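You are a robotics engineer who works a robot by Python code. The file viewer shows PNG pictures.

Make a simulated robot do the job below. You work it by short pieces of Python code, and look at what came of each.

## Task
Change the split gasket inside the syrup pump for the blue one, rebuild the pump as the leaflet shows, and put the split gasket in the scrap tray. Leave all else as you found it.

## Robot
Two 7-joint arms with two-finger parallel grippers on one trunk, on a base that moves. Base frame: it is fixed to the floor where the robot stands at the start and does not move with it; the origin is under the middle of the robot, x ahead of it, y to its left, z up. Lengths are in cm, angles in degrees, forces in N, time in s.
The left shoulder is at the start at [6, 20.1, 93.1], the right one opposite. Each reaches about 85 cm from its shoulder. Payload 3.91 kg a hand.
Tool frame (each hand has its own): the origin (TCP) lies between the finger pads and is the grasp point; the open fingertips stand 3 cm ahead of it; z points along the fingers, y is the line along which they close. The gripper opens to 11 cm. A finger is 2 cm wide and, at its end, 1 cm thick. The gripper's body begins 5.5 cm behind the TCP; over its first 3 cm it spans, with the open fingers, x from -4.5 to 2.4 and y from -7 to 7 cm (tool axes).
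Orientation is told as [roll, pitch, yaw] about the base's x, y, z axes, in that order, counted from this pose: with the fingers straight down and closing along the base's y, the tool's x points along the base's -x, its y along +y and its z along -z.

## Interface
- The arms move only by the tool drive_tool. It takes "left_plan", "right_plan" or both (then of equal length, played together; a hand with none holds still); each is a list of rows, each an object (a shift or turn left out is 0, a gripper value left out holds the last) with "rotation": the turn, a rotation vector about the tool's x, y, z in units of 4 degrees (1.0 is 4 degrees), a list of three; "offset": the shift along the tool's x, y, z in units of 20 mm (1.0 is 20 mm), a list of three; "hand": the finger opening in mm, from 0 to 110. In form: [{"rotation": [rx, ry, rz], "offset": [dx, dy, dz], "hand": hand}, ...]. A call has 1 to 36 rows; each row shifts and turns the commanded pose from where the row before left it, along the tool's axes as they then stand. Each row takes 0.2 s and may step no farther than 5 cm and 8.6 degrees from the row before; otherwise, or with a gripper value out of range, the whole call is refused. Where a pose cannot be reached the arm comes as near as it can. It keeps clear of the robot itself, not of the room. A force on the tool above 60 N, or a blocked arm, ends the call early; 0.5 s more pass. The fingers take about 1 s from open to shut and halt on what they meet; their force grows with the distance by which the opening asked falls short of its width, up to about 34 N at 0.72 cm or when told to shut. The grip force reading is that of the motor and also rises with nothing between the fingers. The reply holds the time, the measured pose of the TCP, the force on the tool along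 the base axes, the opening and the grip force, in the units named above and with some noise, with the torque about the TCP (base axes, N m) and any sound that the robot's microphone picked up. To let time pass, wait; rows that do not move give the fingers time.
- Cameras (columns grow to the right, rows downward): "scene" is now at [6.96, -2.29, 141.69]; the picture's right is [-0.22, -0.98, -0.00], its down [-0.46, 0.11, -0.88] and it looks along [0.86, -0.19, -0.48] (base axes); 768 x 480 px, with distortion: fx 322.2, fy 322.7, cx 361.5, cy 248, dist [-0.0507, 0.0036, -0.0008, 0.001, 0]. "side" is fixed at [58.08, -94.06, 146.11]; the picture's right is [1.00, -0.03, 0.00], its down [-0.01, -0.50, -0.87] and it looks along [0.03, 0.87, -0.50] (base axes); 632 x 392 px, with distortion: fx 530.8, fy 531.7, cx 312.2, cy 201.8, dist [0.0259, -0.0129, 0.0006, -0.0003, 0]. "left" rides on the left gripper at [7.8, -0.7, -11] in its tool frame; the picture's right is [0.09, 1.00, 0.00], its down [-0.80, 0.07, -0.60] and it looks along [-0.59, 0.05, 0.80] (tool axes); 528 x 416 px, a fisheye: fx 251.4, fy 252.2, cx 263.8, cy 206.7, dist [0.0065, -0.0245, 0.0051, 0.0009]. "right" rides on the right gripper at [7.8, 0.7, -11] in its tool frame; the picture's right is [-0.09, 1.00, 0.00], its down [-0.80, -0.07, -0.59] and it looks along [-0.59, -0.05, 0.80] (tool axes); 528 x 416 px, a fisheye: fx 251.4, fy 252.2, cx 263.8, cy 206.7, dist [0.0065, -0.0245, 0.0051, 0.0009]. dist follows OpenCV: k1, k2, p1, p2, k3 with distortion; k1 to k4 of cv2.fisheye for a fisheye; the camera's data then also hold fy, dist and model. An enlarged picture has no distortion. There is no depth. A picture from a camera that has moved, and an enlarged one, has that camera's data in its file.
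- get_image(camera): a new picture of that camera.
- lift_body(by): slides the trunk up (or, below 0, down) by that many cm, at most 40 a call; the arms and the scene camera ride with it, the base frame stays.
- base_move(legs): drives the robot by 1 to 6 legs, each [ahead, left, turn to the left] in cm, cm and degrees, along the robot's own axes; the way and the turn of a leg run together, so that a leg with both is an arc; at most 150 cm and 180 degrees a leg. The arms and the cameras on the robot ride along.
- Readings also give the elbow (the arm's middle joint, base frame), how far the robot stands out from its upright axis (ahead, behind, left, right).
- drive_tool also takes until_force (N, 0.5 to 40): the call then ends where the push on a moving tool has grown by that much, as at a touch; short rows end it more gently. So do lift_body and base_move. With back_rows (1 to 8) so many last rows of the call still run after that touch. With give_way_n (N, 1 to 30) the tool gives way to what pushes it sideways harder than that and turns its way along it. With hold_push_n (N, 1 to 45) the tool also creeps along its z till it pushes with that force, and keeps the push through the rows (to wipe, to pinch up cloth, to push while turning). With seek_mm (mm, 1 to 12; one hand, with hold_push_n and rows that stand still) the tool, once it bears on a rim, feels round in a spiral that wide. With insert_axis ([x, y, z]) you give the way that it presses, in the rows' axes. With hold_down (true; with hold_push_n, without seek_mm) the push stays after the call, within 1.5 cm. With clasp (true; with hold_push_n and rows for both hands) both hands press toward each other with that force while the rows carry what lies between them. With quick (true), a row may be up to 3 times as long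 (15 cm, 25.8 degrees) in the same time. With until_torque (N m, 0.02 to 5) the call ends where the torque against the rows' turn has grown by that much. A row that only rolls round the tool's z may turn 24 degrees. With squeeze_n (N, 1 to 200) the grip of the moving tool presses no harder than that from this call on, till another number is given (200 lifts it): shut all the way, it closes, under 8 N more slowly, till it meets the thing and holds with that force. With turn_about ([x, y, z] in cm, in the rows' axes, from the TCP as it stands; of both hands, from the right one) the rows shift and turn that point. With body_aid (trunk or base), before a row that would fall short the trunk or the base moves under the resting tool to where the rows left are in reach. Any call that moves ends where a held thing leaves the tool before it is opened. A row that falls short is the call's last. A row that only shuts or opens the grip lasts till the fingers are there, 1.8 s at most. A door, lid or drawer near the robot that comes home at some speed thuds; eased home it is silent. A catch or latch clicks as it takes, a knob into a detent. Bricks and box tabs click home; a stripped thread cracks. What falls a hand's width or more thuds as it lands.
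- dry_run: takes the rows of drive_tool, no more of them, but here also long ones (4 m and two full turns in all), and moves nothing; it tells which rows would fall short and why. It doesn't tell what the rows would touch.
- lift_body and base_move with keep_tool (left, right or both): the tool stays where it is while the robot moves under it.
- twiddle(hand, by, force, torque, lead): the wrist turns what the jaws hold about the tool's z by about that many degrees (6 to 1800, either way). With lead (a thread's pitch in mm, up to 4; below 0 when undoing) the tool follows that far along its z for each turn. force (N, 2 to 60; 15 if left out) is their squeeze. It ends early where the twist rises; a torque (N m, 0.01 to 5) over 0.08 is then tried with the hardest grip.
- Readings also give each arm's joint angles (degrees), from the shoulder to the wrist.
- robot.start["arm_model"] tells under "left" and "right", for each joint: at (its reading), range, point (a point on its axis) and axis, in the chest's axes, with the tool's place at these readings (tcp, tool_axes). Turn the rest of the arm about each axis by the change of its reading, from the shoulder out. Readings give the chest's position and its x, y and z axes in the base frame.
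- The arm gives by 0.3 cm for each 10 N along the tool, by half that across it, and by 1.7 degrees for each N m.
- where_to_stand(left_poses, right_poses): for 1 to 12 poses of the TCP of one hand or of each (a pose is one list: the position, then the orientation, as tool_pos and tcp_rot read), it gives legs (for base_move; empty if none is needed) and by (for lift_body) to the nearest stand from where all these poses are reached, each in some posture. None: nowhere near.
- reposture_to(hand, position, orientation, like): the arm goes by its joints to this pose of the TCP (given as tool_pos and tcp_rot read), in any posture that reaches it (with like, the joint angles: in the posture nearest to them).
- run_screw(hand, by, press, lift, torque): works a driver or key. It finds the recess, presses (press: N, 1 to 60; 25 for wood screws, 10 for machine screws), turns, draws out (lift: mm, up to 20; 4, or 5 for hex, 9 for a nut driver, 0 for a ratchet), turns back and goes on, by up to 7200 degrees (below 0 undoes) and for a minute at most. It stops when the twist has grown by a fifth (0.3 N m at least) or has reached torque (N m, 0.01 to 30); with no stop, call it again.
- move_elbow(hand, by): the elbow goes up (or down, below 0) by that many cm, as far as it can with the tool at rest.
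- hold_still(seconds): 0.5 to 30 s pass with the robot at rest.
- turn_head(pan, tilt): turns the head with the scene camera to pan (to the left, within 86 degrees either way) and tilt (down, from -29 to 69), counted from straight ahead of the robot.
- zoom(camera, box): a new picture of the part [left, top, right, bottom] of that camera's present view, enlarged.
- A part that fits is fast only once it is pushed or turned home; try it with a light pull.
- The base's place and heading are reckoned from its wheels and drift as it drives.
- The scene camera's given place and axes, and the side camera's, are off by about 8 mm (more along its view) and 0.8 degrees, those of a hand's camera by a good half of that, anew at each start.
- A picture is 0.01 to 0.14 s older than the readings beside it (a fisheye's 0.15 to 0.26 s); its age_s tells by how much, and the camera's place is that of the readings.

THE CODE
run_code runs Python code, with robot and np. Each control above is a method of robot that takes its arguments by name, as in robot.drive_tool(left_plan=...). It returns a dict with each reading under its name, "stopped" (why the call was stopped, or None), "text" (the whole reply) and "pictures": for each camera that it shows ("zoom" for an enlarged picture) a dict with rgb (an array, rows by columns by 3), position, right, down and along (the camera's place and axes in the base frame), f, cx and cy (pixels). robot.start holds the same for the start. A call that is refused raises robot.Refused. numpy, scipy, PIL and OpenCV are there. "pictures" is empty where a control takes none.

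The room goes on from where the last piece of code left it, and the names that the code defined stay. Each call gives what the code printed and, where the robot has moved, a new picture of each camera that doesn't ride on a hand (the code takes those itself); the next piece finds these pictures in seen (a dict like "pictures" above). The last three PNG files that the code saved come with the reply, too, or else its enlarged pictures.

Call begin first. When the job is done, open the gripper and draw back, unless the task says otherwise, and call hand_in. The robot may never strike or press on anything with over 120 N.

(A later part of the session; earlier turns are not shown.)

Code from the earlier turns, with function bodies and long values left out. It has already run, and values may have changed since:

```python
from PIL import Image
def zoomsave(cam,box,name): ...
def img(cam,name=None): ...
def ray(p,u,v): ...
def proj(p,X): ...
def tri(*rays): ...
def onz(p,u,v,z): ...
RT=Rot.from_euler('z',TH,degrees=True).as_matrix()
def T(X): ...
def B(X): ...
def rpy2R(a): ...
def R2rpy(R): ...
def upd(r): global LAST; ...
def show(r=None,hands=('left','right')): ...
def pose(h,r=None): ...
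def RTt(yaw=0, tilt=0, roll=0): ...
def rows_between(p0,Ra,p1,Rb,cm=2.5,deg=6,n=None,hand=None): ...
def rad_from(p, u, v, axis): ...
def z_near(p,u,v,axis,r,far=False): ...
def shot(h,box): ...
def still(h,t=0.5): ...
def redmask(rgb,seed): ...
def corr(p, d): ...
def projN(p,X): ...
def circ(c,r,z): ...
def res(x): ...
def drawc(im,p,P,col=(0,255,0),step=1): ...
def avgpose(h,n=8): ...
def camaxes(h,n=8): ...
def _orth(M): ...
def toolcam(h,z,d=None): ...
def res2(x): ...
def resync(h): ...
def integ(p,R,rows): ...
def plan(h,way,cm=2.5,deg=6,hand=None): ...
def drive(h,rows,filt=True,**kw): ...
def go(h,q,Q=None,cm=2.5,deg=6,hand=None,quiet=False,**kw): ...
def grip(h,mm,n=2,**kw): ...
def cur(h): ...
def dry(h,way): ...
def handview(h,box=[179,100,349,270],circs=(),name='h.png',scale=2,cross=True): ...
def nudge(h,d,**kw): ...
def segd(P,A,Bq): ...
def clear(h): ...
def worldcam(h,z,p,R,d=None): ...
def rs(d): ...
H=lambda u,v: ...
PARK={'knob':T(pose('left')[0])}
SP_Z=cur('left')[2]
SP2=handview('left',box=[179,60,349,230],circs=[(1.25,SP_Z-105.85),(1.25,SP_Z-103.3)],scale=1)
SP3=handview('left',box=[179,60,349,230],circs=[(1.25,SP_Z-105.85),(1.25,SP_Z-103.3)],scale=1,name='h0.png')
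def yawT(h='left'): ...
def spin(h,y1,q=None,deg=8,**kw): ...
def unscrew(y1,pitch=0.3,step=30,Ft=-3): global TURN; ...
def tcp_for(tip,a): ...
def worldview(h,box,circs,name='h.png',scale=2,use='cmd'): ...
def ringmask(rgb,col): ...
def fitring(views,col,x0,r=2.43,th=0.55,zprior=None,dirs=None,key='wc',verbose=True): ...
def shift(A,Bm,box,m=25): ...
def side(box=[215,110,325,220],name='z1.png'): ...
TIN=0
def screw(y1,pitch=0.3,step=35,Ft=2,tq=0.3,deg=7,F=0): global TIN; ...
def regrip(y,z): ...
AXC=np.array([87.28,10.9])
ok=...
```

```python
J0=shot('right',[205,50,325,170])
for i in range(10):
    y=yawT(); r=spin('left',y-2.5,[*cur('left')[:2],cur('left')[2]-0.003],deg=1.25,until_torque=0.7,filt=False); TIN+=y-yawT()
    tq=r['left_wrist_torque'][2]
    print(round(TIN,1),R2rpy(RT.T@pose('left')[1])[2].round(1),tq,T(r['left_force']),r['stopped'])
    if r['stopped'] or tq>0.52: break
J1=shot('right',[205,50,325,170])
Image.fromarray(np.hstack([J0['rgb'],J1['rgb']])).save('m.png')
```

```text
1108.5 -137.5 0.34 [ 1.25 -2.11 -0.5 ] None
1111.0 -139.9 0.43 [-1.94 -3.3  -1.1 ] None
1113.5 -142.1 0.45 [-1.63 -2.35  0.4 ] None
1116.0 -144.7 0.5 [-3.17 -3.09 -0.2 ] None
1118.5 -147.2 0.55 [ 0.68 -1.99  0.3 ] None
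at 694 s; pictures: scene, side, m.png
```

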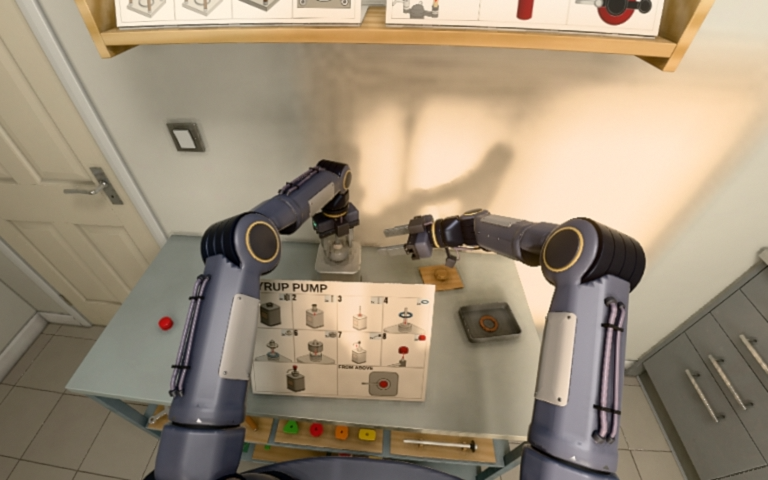

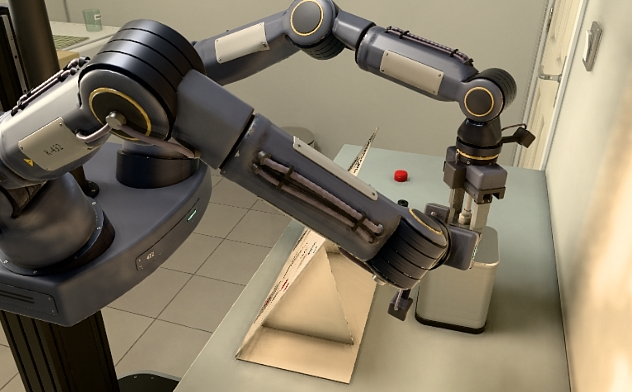

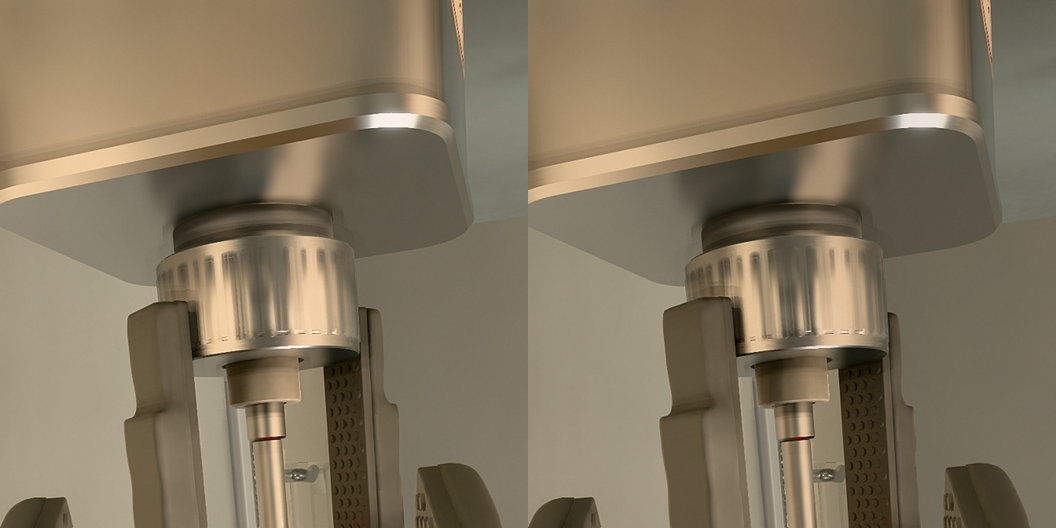

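```python
grip('left',74,n=3)
go('left',[87.28,10.9,104],None,cm=1,quiet=True)
spin('left',0,[87.28,10.9,110.5],deg=8.3); show(None,('left',))
go('left',[80,15,114],RTt(0),cm=2.5,quiet=True,hand=45)
go('left',[73,43,114],RTt(0),cm=3.5,quiet=True)
go('left',PARK['spout']+[0.45,0,5],RTt(0,-5),cm=3,quiet=True)
go('left',PARK['spout']+[0,0,-0.05],RTt(0,-5),cm=0.6,until_force=3)
SP4=handview('left',box=[179,60,349,230],circs=[(1.25,SP_Z-105.85),(1.25,SP_Z-103.3)],scale=1,name=None)
print(shift(SP3['rgb'],SP4['rgb'],(195,320,330,495),30),shift(SP3['rgb'],SP4['rgb'],(235,10,325,150),30))
Image.fromarray(np.hstack([SP2['rgb'],SP4['rgb']])).save('m.png')
```

```text
left T [ 87.33  10.89 110.64] rpyT [-0.1  0.1  0.3] F [-0.25 -0.82 -0.3 ] tq [-0.01 -0.03 -0.02] w 7.46 gf 0.0 elb [ 56.3   16.66 129.68] q [-14.1, 67.1, -7.7, 24.0, -12.7, 92.8, 11.1]
left T [73.22 43.09 83.59] rpyT [0.  5.1 0.3] F [ 0.06 -0.19 -0.1 ] tq [ 0.03 -0.01 -0.02] w 4.47 gf 0.0 elb [ 53.85  35.57 126.09] q [21.8, 61.6, -12.4, 64.5, -11.9, 50.2, -18.8]
(np.int64(-3), np.int64(-3), 0.9) (np.int64(-4), np.int64(-10), 0.93)
at 711 s; pictures: scene, side, m.png
```

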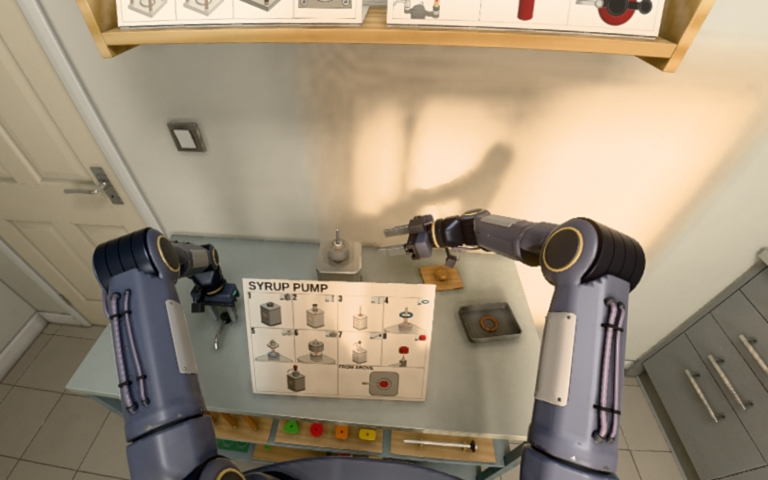

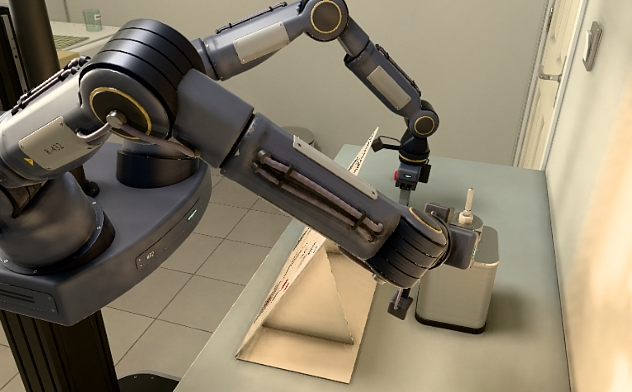

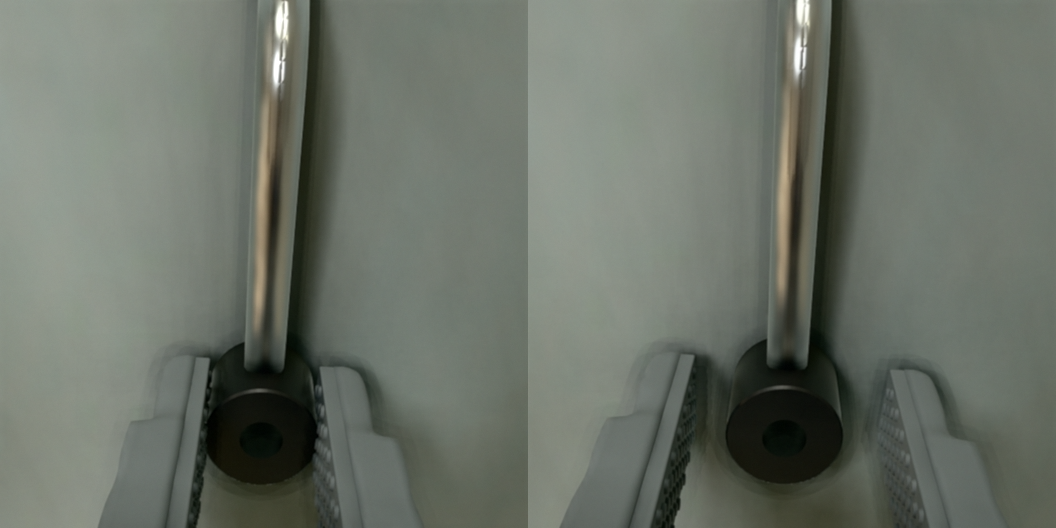

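```python
nudge('left',[-0.1,-0.09,0.08],filt=False,quiet=True)
r=grip('left',0,squeeze_n=30); show(r,('left',))
go('left',cur('left')+[0,0,4],None,cm=0.8,quiet=True)
SP5=handview('left',box=[179,60,349,230],circs=[(1.25,SP_Z-105.85),(1.25,SP_Z-103.3)],scale=1,name=None)
print(shift(SP2['rgb'],SP5['rgb'],(215,330,315,490),30),shift(SP2['rgb'],SP5['rgb'],(235,10,325,150),30))
go('left',[73,43,117],RTt(0),cm=3,quiet=True)
go('left',[81,17,117],RTt(0),cm=3,quiet=True)
go('left',[86,11.5,112],RTt(0),cm=2,quiet=True)
go('left',[87.25,10.92,109.7],RTt(0),cm=1)
kz=cur('left')[2]
SP6=handview('left',box=[204,100,324,220],circs=[(1.25,SP_Z-105.85),(1.25,SP_Z-103.3),(0.58,kz-100.86),(1.09,kz-99.93)],scale=2,name='h0.png')
ZN=side([215,125,325,235])
```

```text
left T [73.14 42.86 83.67] rpyT [-0.1  4.6 -0.2] F [0.31 0.63 0.4 ] tq [-0.02  0.06  0.03] w 2.49 gf 30.2 elb [ 53.6   35.17 126.6 ] q [21.7, 61.1, -12.3, 65.3, -12.0, 49.7, -19.0]
(np.int64(-1), np.int64(1), 0.52) (np.int64(-4), np.int64(-7), 0.74)
left T [ 87.26  10.88 109.56] rpyT [ 0.1  0.  -0.2] F [-0.07  0.51 -0.8 ] tq [0.03 0.02 0.  ] w 2.49 gf 30.5 elb [ 56.49  16.96 129.75] q [-14.0, 66.7, -7.8, 26.3, -12.7, 90.8, 10.8]
at 722 s; pictures: scene, side, h0.png, z1.png
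```

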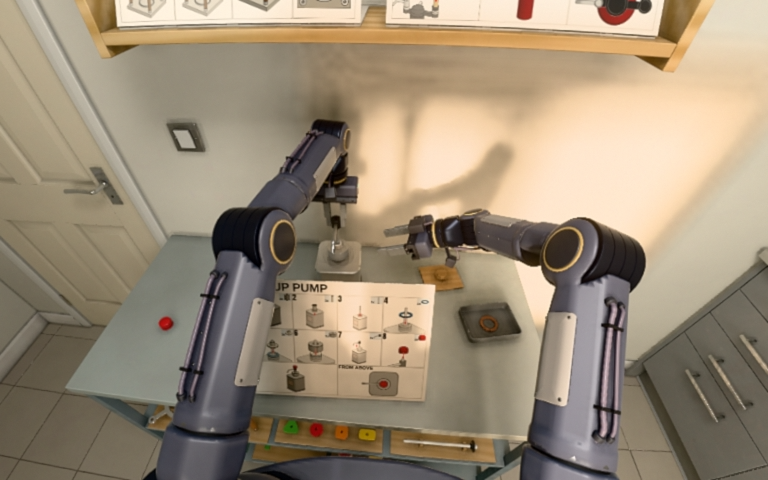

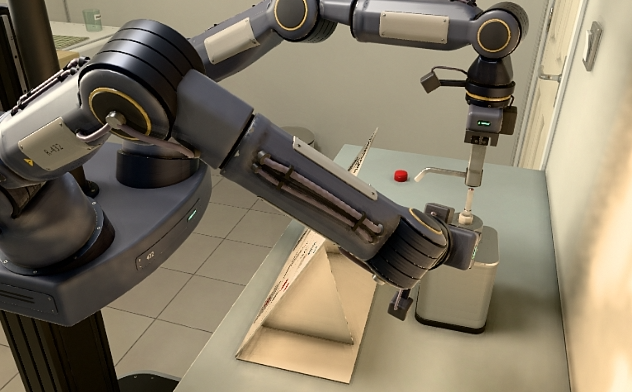

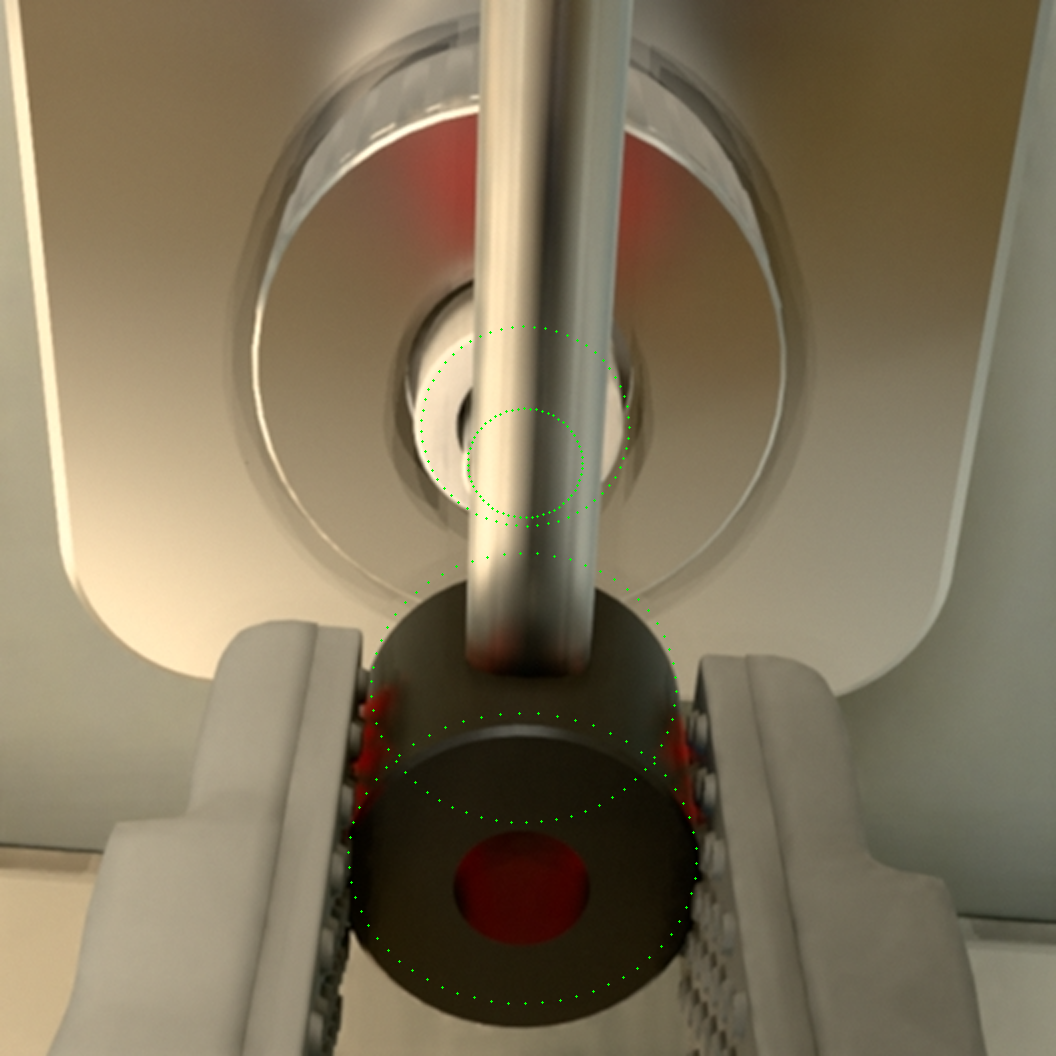

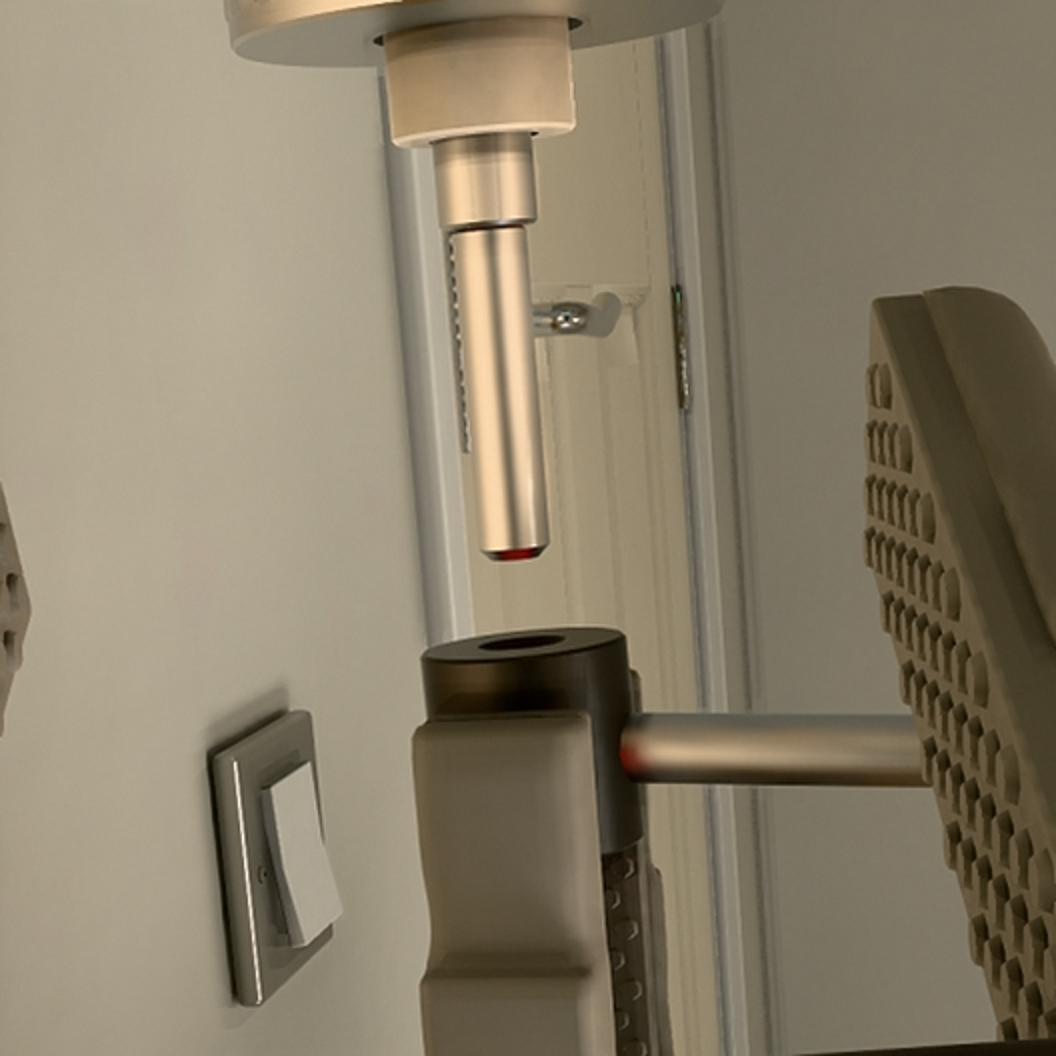

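```python
nudge('left',[0,-0.05,0],filt=False,quiet=True)
r=go('left',[*cur('left')[:2],107.8],None,cm=0.1,until_force=2,filt=False)
if not r['stopped']:
    r=go('left',[*cur('left')[:2],105.5],None,cm=0.2,until_force=2.5,filt=False)
if not r['stopped']:
    r=go('left',[*cur('left')[:2],104.3],None,cm=0.07,until_force=3,filt=False)
ZO=side([215,95,335,215])
SP7=handview('left',box=[149,20,379,250],circs=[],scale=2,name='h0.png')
```

```text
>> stopped in row 14 (left hand): the force on the tool changed by as much as was asked; the commanded pose now lies on the row's line, as far along as the tool got
left T [ 87.35  10.8  108.65] rpyT [ 0.1  0.  -0.2] F [ 0.1  -0.28 -0.2 ] tq [-0.01 -0.   -0.02] w 2.49 gf 30.0 elb [ 56.13  16.8  129.75] q [-13.9, 66.9, -7.8, 27.8, -12.7, 89.1, 11.1]
STOPPED stopped in row 14 (left hand): the force on the tool changed by as much as was asked; the commanded pose now lies on the row's line, as far along as the tool got
at 726 s; pictures: scene, side, z1.png, h0.png
```

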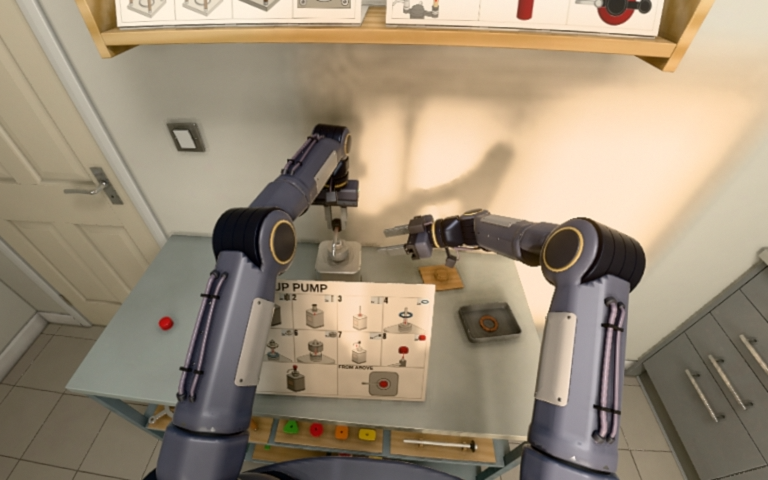

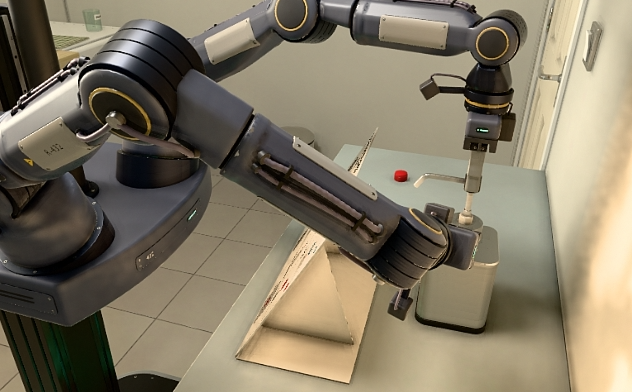

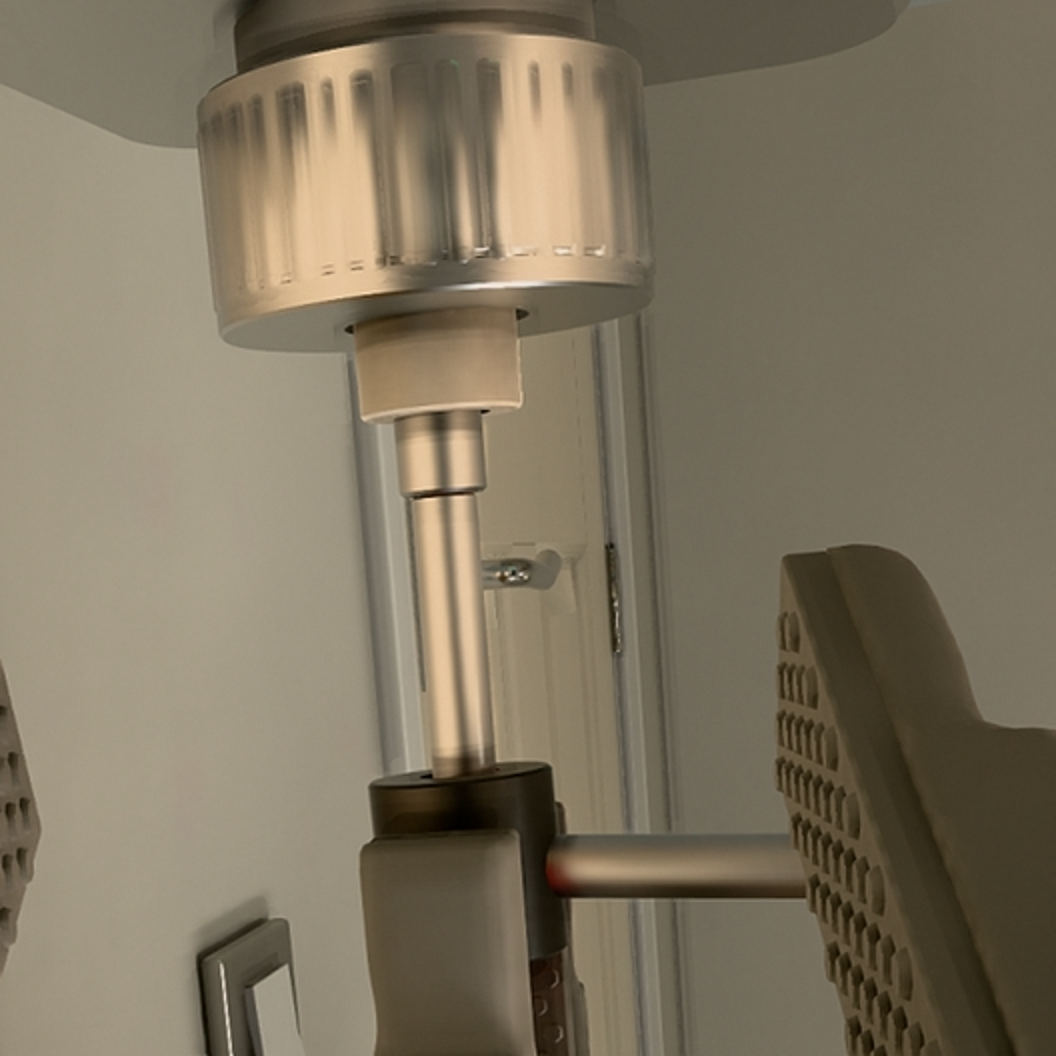

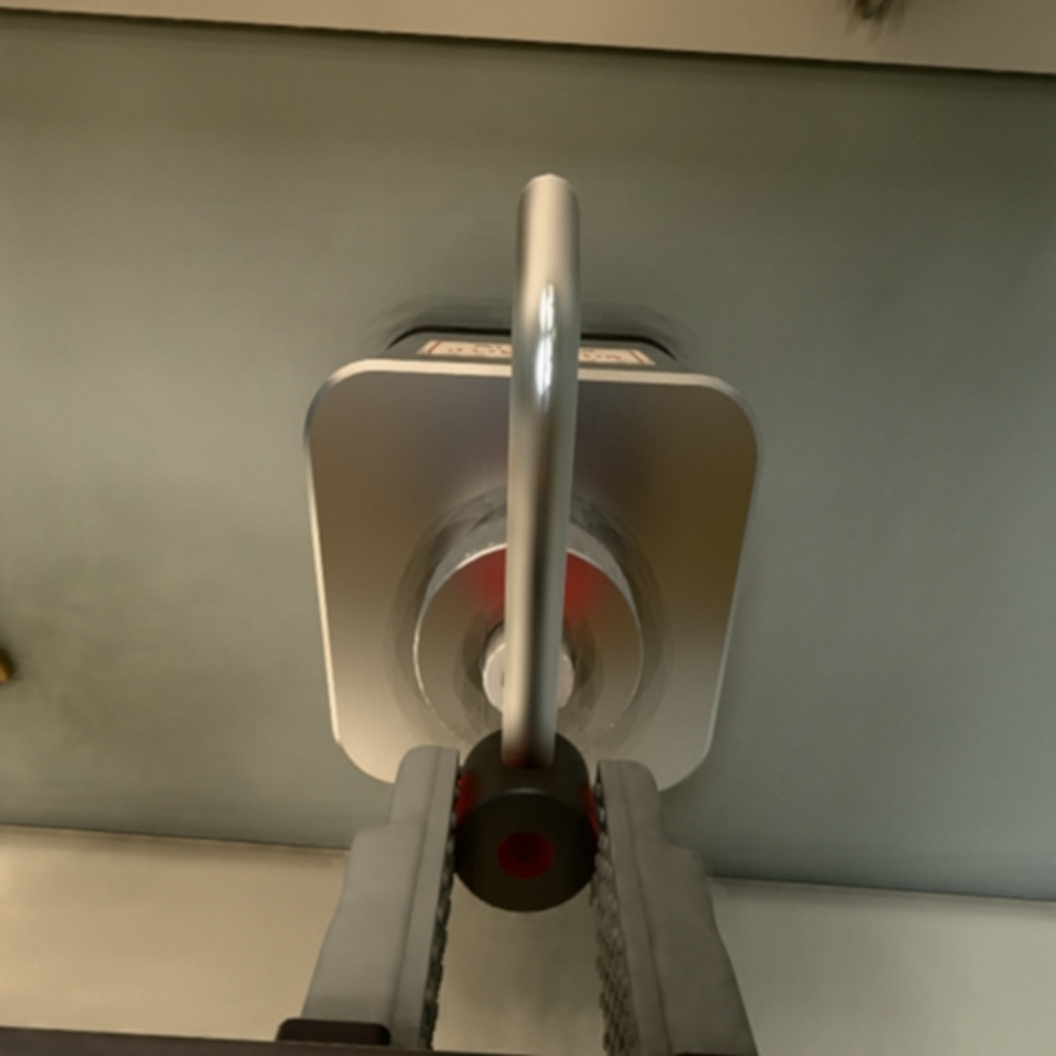

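```python
nudge('left',[-0.05,0.02,0],filt=False,quiet=True)
r=go('left',[*cur('left')[:2],107.6],None,cm=0.07,until_force=4,filt=False)
if not r['stopped']:
    r=go('left',[*cur('left')[:2],105.5],None,cm=0.15,until_force=4,filt=False)
if not r['stopped']:
    r=go('left',[*cur('left')[:2],104.2],None,cm=0.07,until_force=4,filt=False)
ZO=side([215,95,335,215])
SP7=handview('left',box=[179,60,349,230],circs=[],scale=1,name='h0.png')
```

```text
left T [ 87.31  10.74 107.71] rpyT [ 0.1  0.  -0.2] F [ 0.22 -0.03  0.  ] tq [ 0.01 -0.03  0.01] w 2.49 gf 30.7 elb [ 56.29  16.84 129.65] q [-13.7, 66.9, -7.8, 29.6, -12.7, 87.3, 11.3]
left T [ 87.22  10.89 105.67] rpyT [ 0.2  0.  -0.2] F [ 0.03  0.54 -0.2 ] tq [ 0.03  0.03 -0.02] w 2.49 gf 30.3 elb [ 56.65  17.16 129.24] q [-13.1, 67.5, -7.8, 31.7, -12.7, 84.5, 11.5]
  >> stopped in row 17 (left hand): the force on the tool changed by as much as was asked; the commanded pose now lies on the row's line, as far along as the tool got
left T [ 87.33  10.84 104.74] rpyT [ 0.1  0.  -0.2] F [ 0.19 -0.25  0.2 ] tq [ 0.02  0.01 -0.02] w 2.49 gf 30.7 elb [ 56.67  17.1  129.19] q [-12.9, 67.5, -7.9, 33.2, -12.7, 82.9, 11.6]
STOPPED stopped in row 17 (left hand): the force on the tool changed by as much as was asked; the commanded pose now lies on the row's line, as far along as the tool got
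at 737 s; pictures: scene, side, z1.png, h0.png
```

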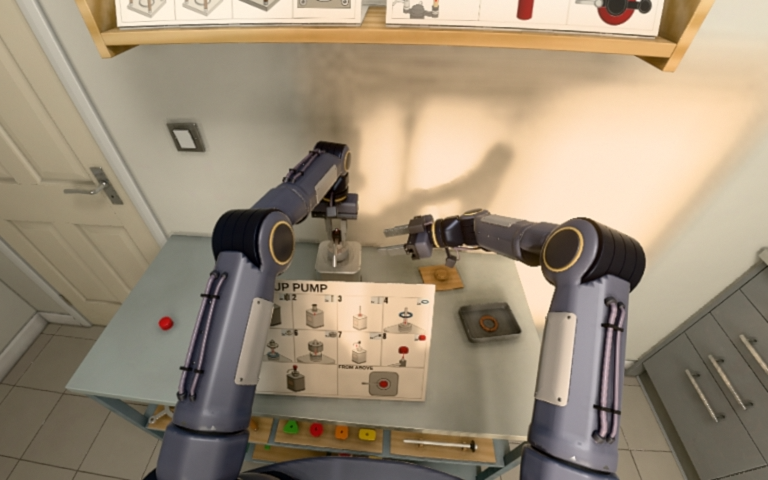

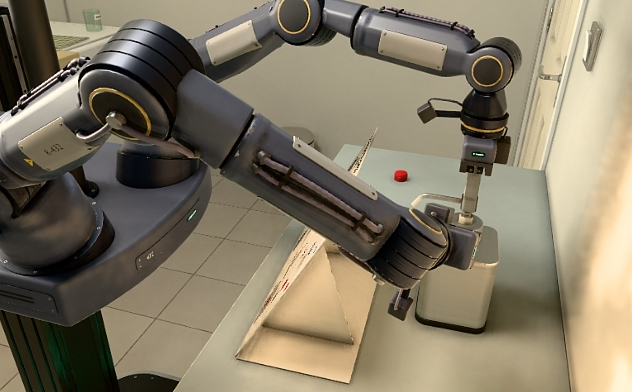

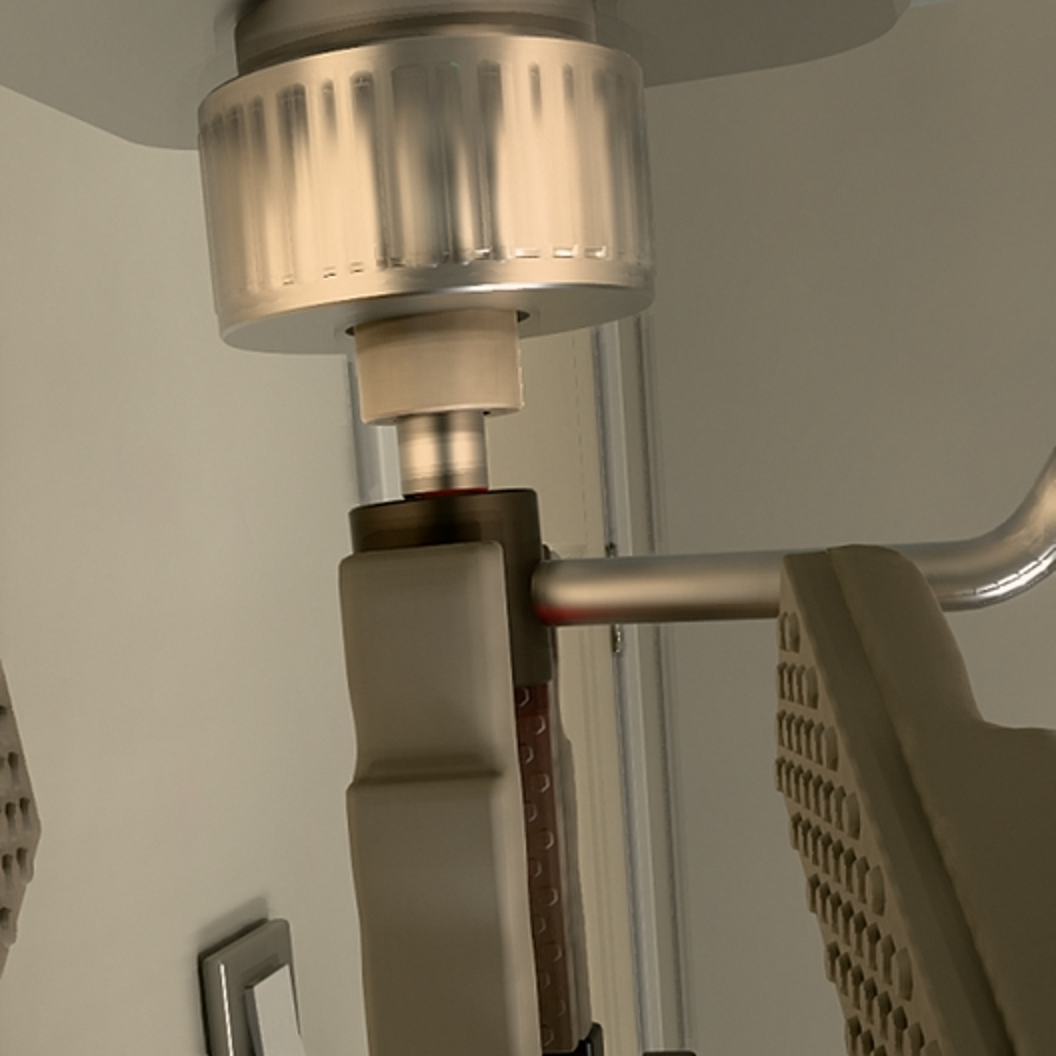

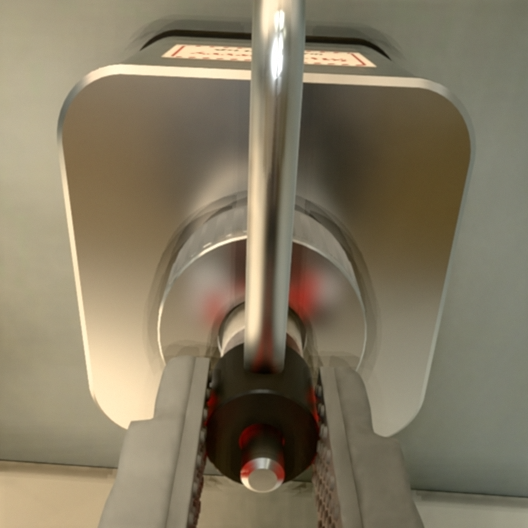

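```python
go('left',None,RTt(1.0),filt=False,quiet=True)
grip('left',30,n=3); grip('left',44,n=3)
go('left',[87.28,10.87,110.5],RTt(0),cm=1.2,until_force=3,quiet=True)
kz=cur('left')[2]
R1=handview('left',box=[179,40,349,210],circs=[(0.42,kz-104.75),(1.25,kz-103.45),(2.87,kz-98.7)],scale=2,name='h0.png')
go('left',[80,15,114],RTt(0),cm=2.5,quiet=True,hand=55)
go('left',[70,58,114],RTt(0),cm=3.5,quiet=True)
go('left',[*PARK['knob'][:2],87],RTt(0),cm=3,quiet=True)
go('left',PARK['knob']+[-0.1,0,0.12],RTt(0),cm=0.6,until_force=3)
K1=handview('left',circs=[(1.78,106.88-103.6),(1.78,106.88-105.0)],name='h1.png')
```

```text
left T [69.96 60.21 83.15] rpyT [ 0.1  0.2 -0.3] F [ 0.92 -0.85 -0.2 ] tq [-0.01 -0.03  0.02] w 5.54 gf 0.1 elb [ 49.43  42.7  120.6 ] q [40.4, 66.3, -10.3, 42.7, -6.1, 57.5, -40.8]
at 752 s; pictures: scene, side, h0.png, h1.png
```

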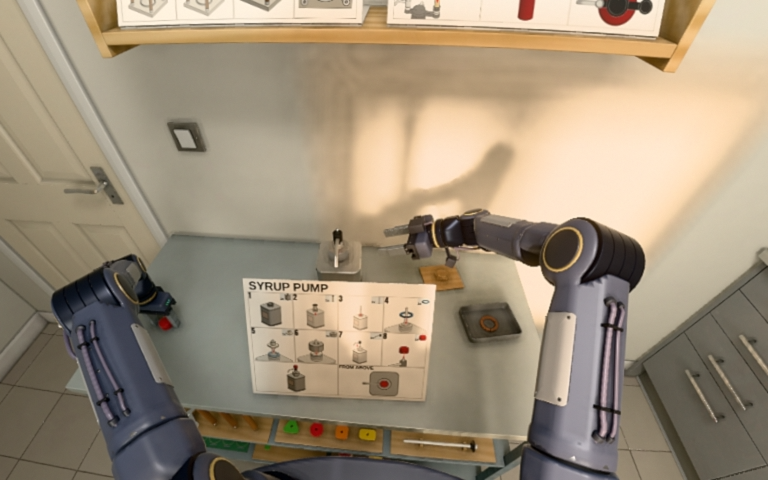

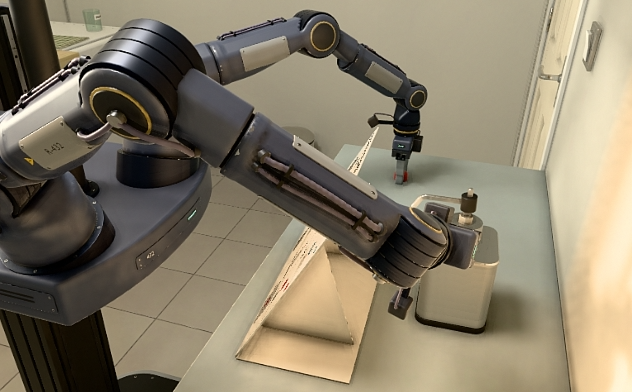

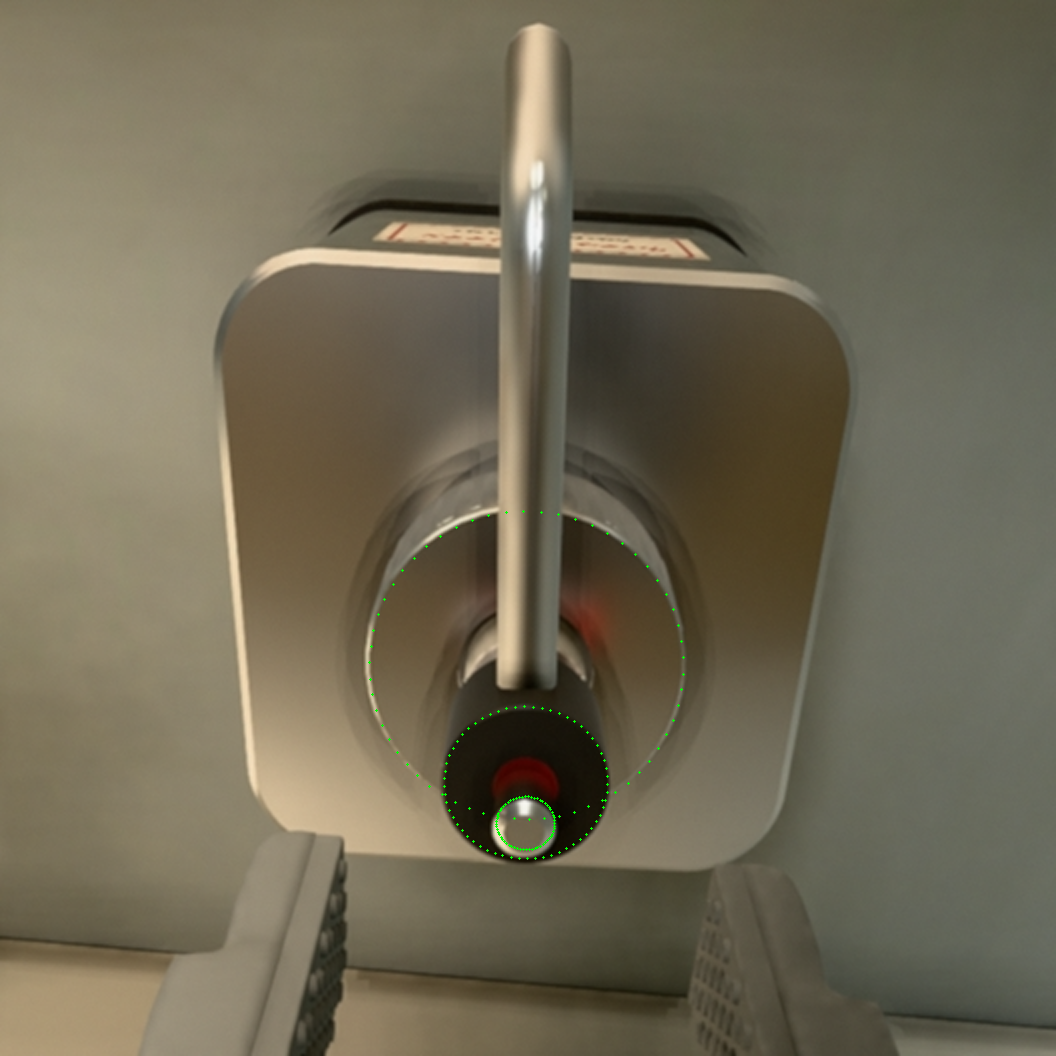

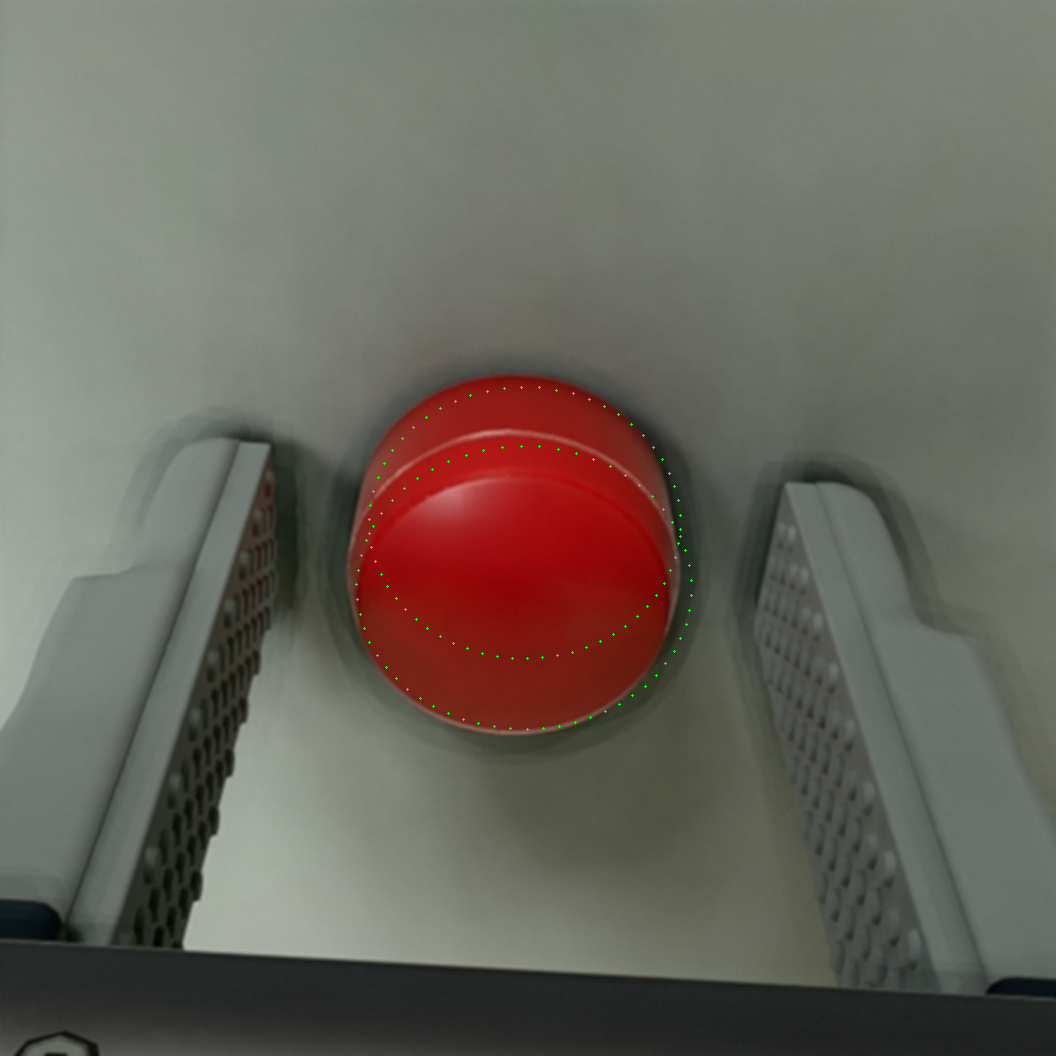

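```python
nudge('left',[-0.1,-0.11,-0.03],filt=False,quiet=True)
r=grip('left',0,squeeze_n=33); show(r,('left',))
go('left',cur('left')+[0,0,5],None,cm=1,quiet=True)
go('left',[70,56,114],RTt(0),cm=3,quiet=True)
go('left',[80,15,114],RTt(0),cm=3,quiet=True)
go('left',[86.5,11.2,111],RTt(0),cm=2,quiet=True)
go('left',[87.28,10.87,108.9],RTt(0),cm=0.8)
kz=cur('left')[2]
K2=handview('left',box=[189,90,339,240],circs=[(1.78,106.88-103.6),(1.78,106.88-105.0),(1.25,kz-103.45),(2.87,kz-98.7)],name='h0.png')
ZP=side([215,125,325,235])
```

```text
left T [69.9  60.1  83.07] rpyT [-0.4  0.3 -0. ] F [-0.19  0.57 -0.2 ] tq [-0.   -0.02  0.02] w 3.41 gf 34.1 elb [ 50.09  42.94 120.7 ] q [40.5, 66.4, -10.2, 42.5, -5.9, 57.8, -40.7]
left T [ 87.3   10.99 109.03] rpyT [-0.1 -0.2  0.1] F [-0.6 -0.1 -0.1] tq [-0.01  0.02 -0.01] w 3.41 gf 34.5 elb [ 56.37  17.06 129.91] q [-13.6, 66.4, -7.3, 27.7, -13.0, 89.4, 11.1]
at 764 s; pictures: scene, side, h0.png, z1.png
```

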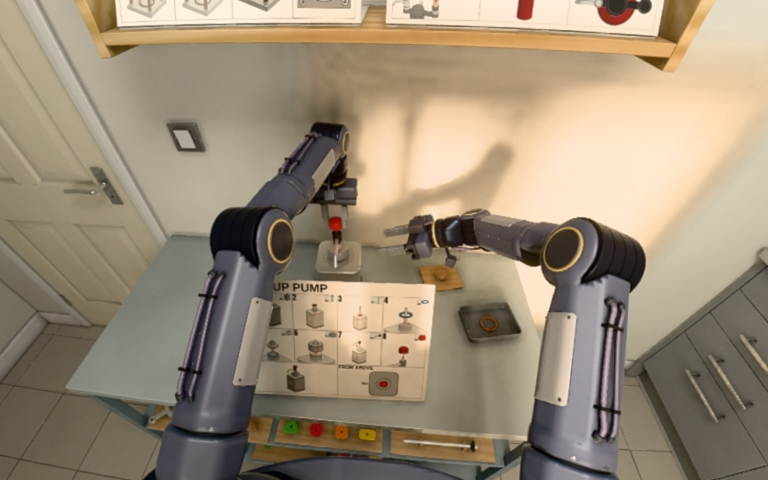

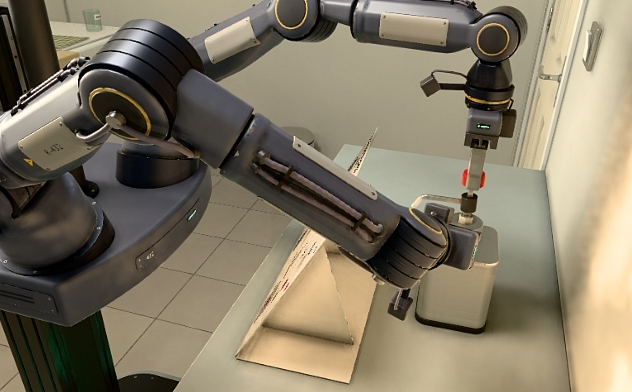

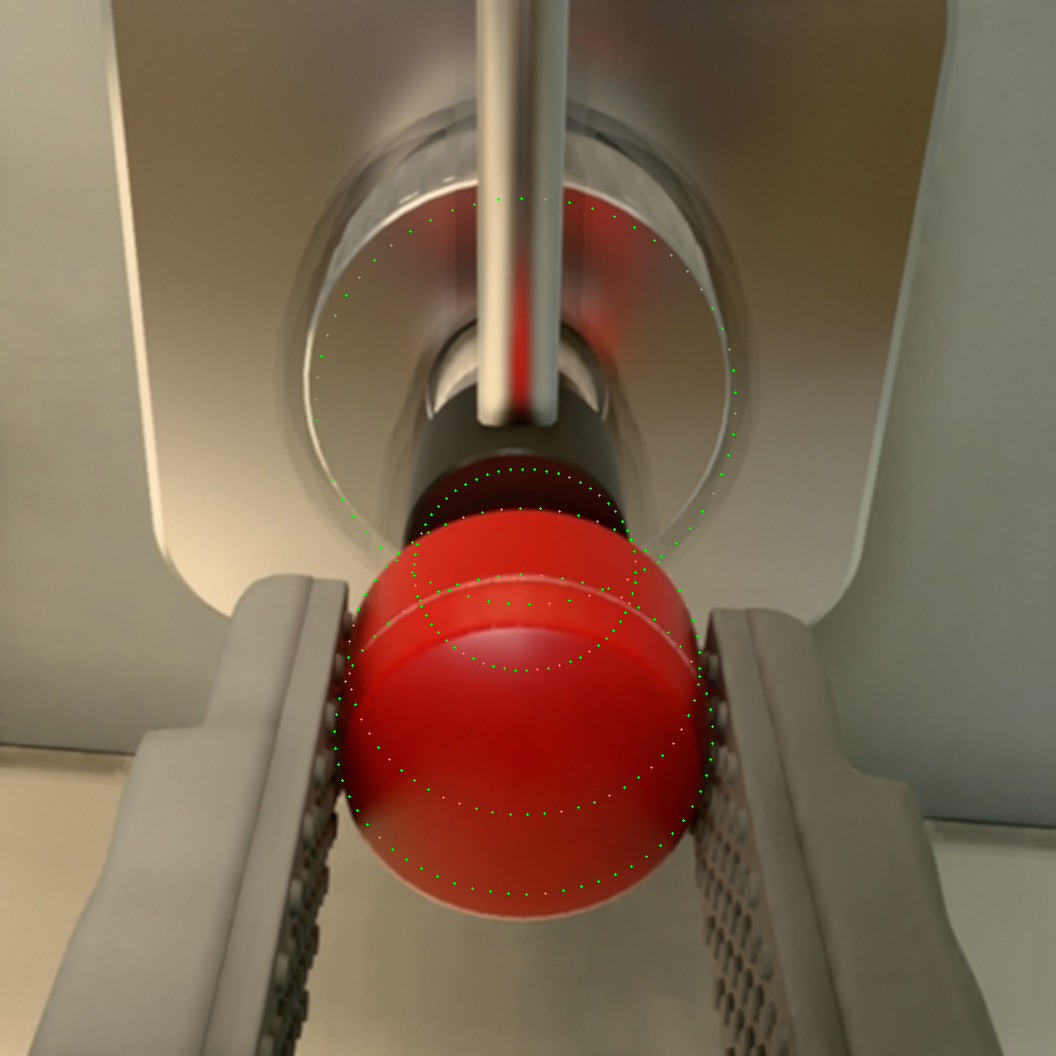

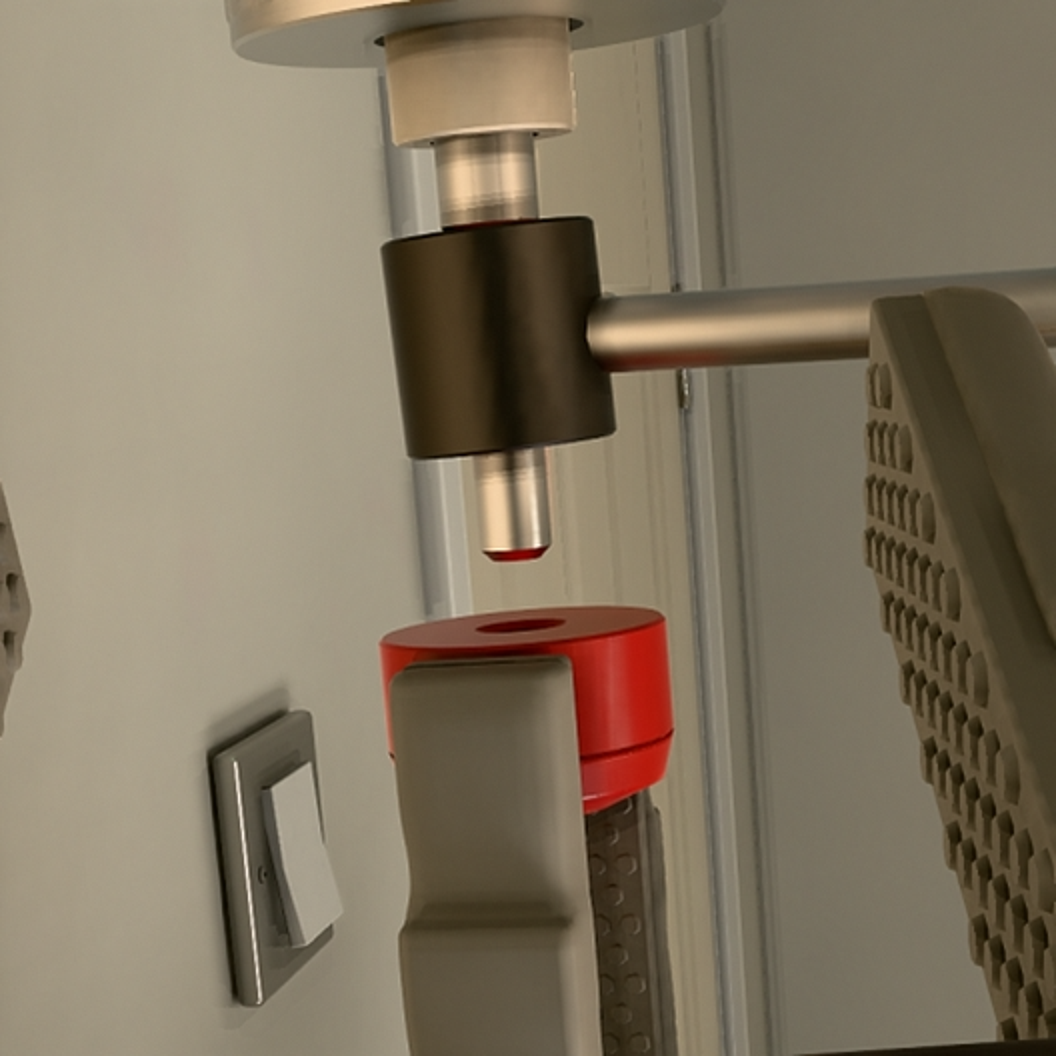

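```python
nudge('left',[-0.04,-0.06,0],filt=False,quiet=True)
r=go('left',[*cur('left')[:2],107.3],None,cm=0.08,until_force=5,filt=False)
if not r['stopped']:
    for i in range(12):
        r=nudge('left',[0,0,-0.1],cm=0.05,filt=False,quiet=True)
        print(cur('left')[2].round(2),T(r['left_tool_pos']),T(r['left_force']))
        if r['left_force'][2]>14: break
ZQ=side([215,125,325,235])
```

```text
left T [ 87.32  10.95 107.34] rpyT [-0.2 -0.2 -0.1] F [ 0.   -0.32 -0.9 ] tq [-0.01 -0.    0.  ] w 3.41 gf 34.3 elb [ 56.22  17.29 129.94] q [-13.4, 66.4, -7.3, 30.7, -13.0, 86.3, 11.6]
107.2 [ 87.34  11.   107.23] [-0.22 -0.92 -0.3 ]
107.1 [ 87.24  11.02 107.12] [-0.79 -0.48  0.2 ]
107.0 [ 87.17  10.92 107.04] [-0.6  -0.41 -0.1 ]
106.9 [ 87.25  10.95 106.79] [-0.22  0.03 -0.5 ]
106.8 [ 87.25  10.96 106.8 ] [-0.63 -0.32  0.4 ]
106.7 [ 87.26  10.91 106.71] [ 0.   -0.32 -0.5 ]
106.6 [ 87.22  10.9  106.71] [-0.47 -0.48  2.6 ]
106.5 [ 87.19  10.96 106.84] [ 0.   -0.32  5.3 ]
106.4 [ 87.32  10.9  106.8 ] [-0.51  0.57  6.5 ]
106.3 [ 87.32  10.9  106.8 ] [-0.38  0.5   7.6 ]
  !! off command by [0.04 0.06 0.6 ]
106.2 [ 87.28  10.88 106.8 ] [ 0.29 -0.85  9.3 ]
  >> heard: snap
  !! off command by [-0.04 -0.02  0.65]
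106.1 [ 87.2   10.8  106.75] [-0.79 -0.8  10.2 ]
at 779 s; pictures: scene, side, z1.png
```

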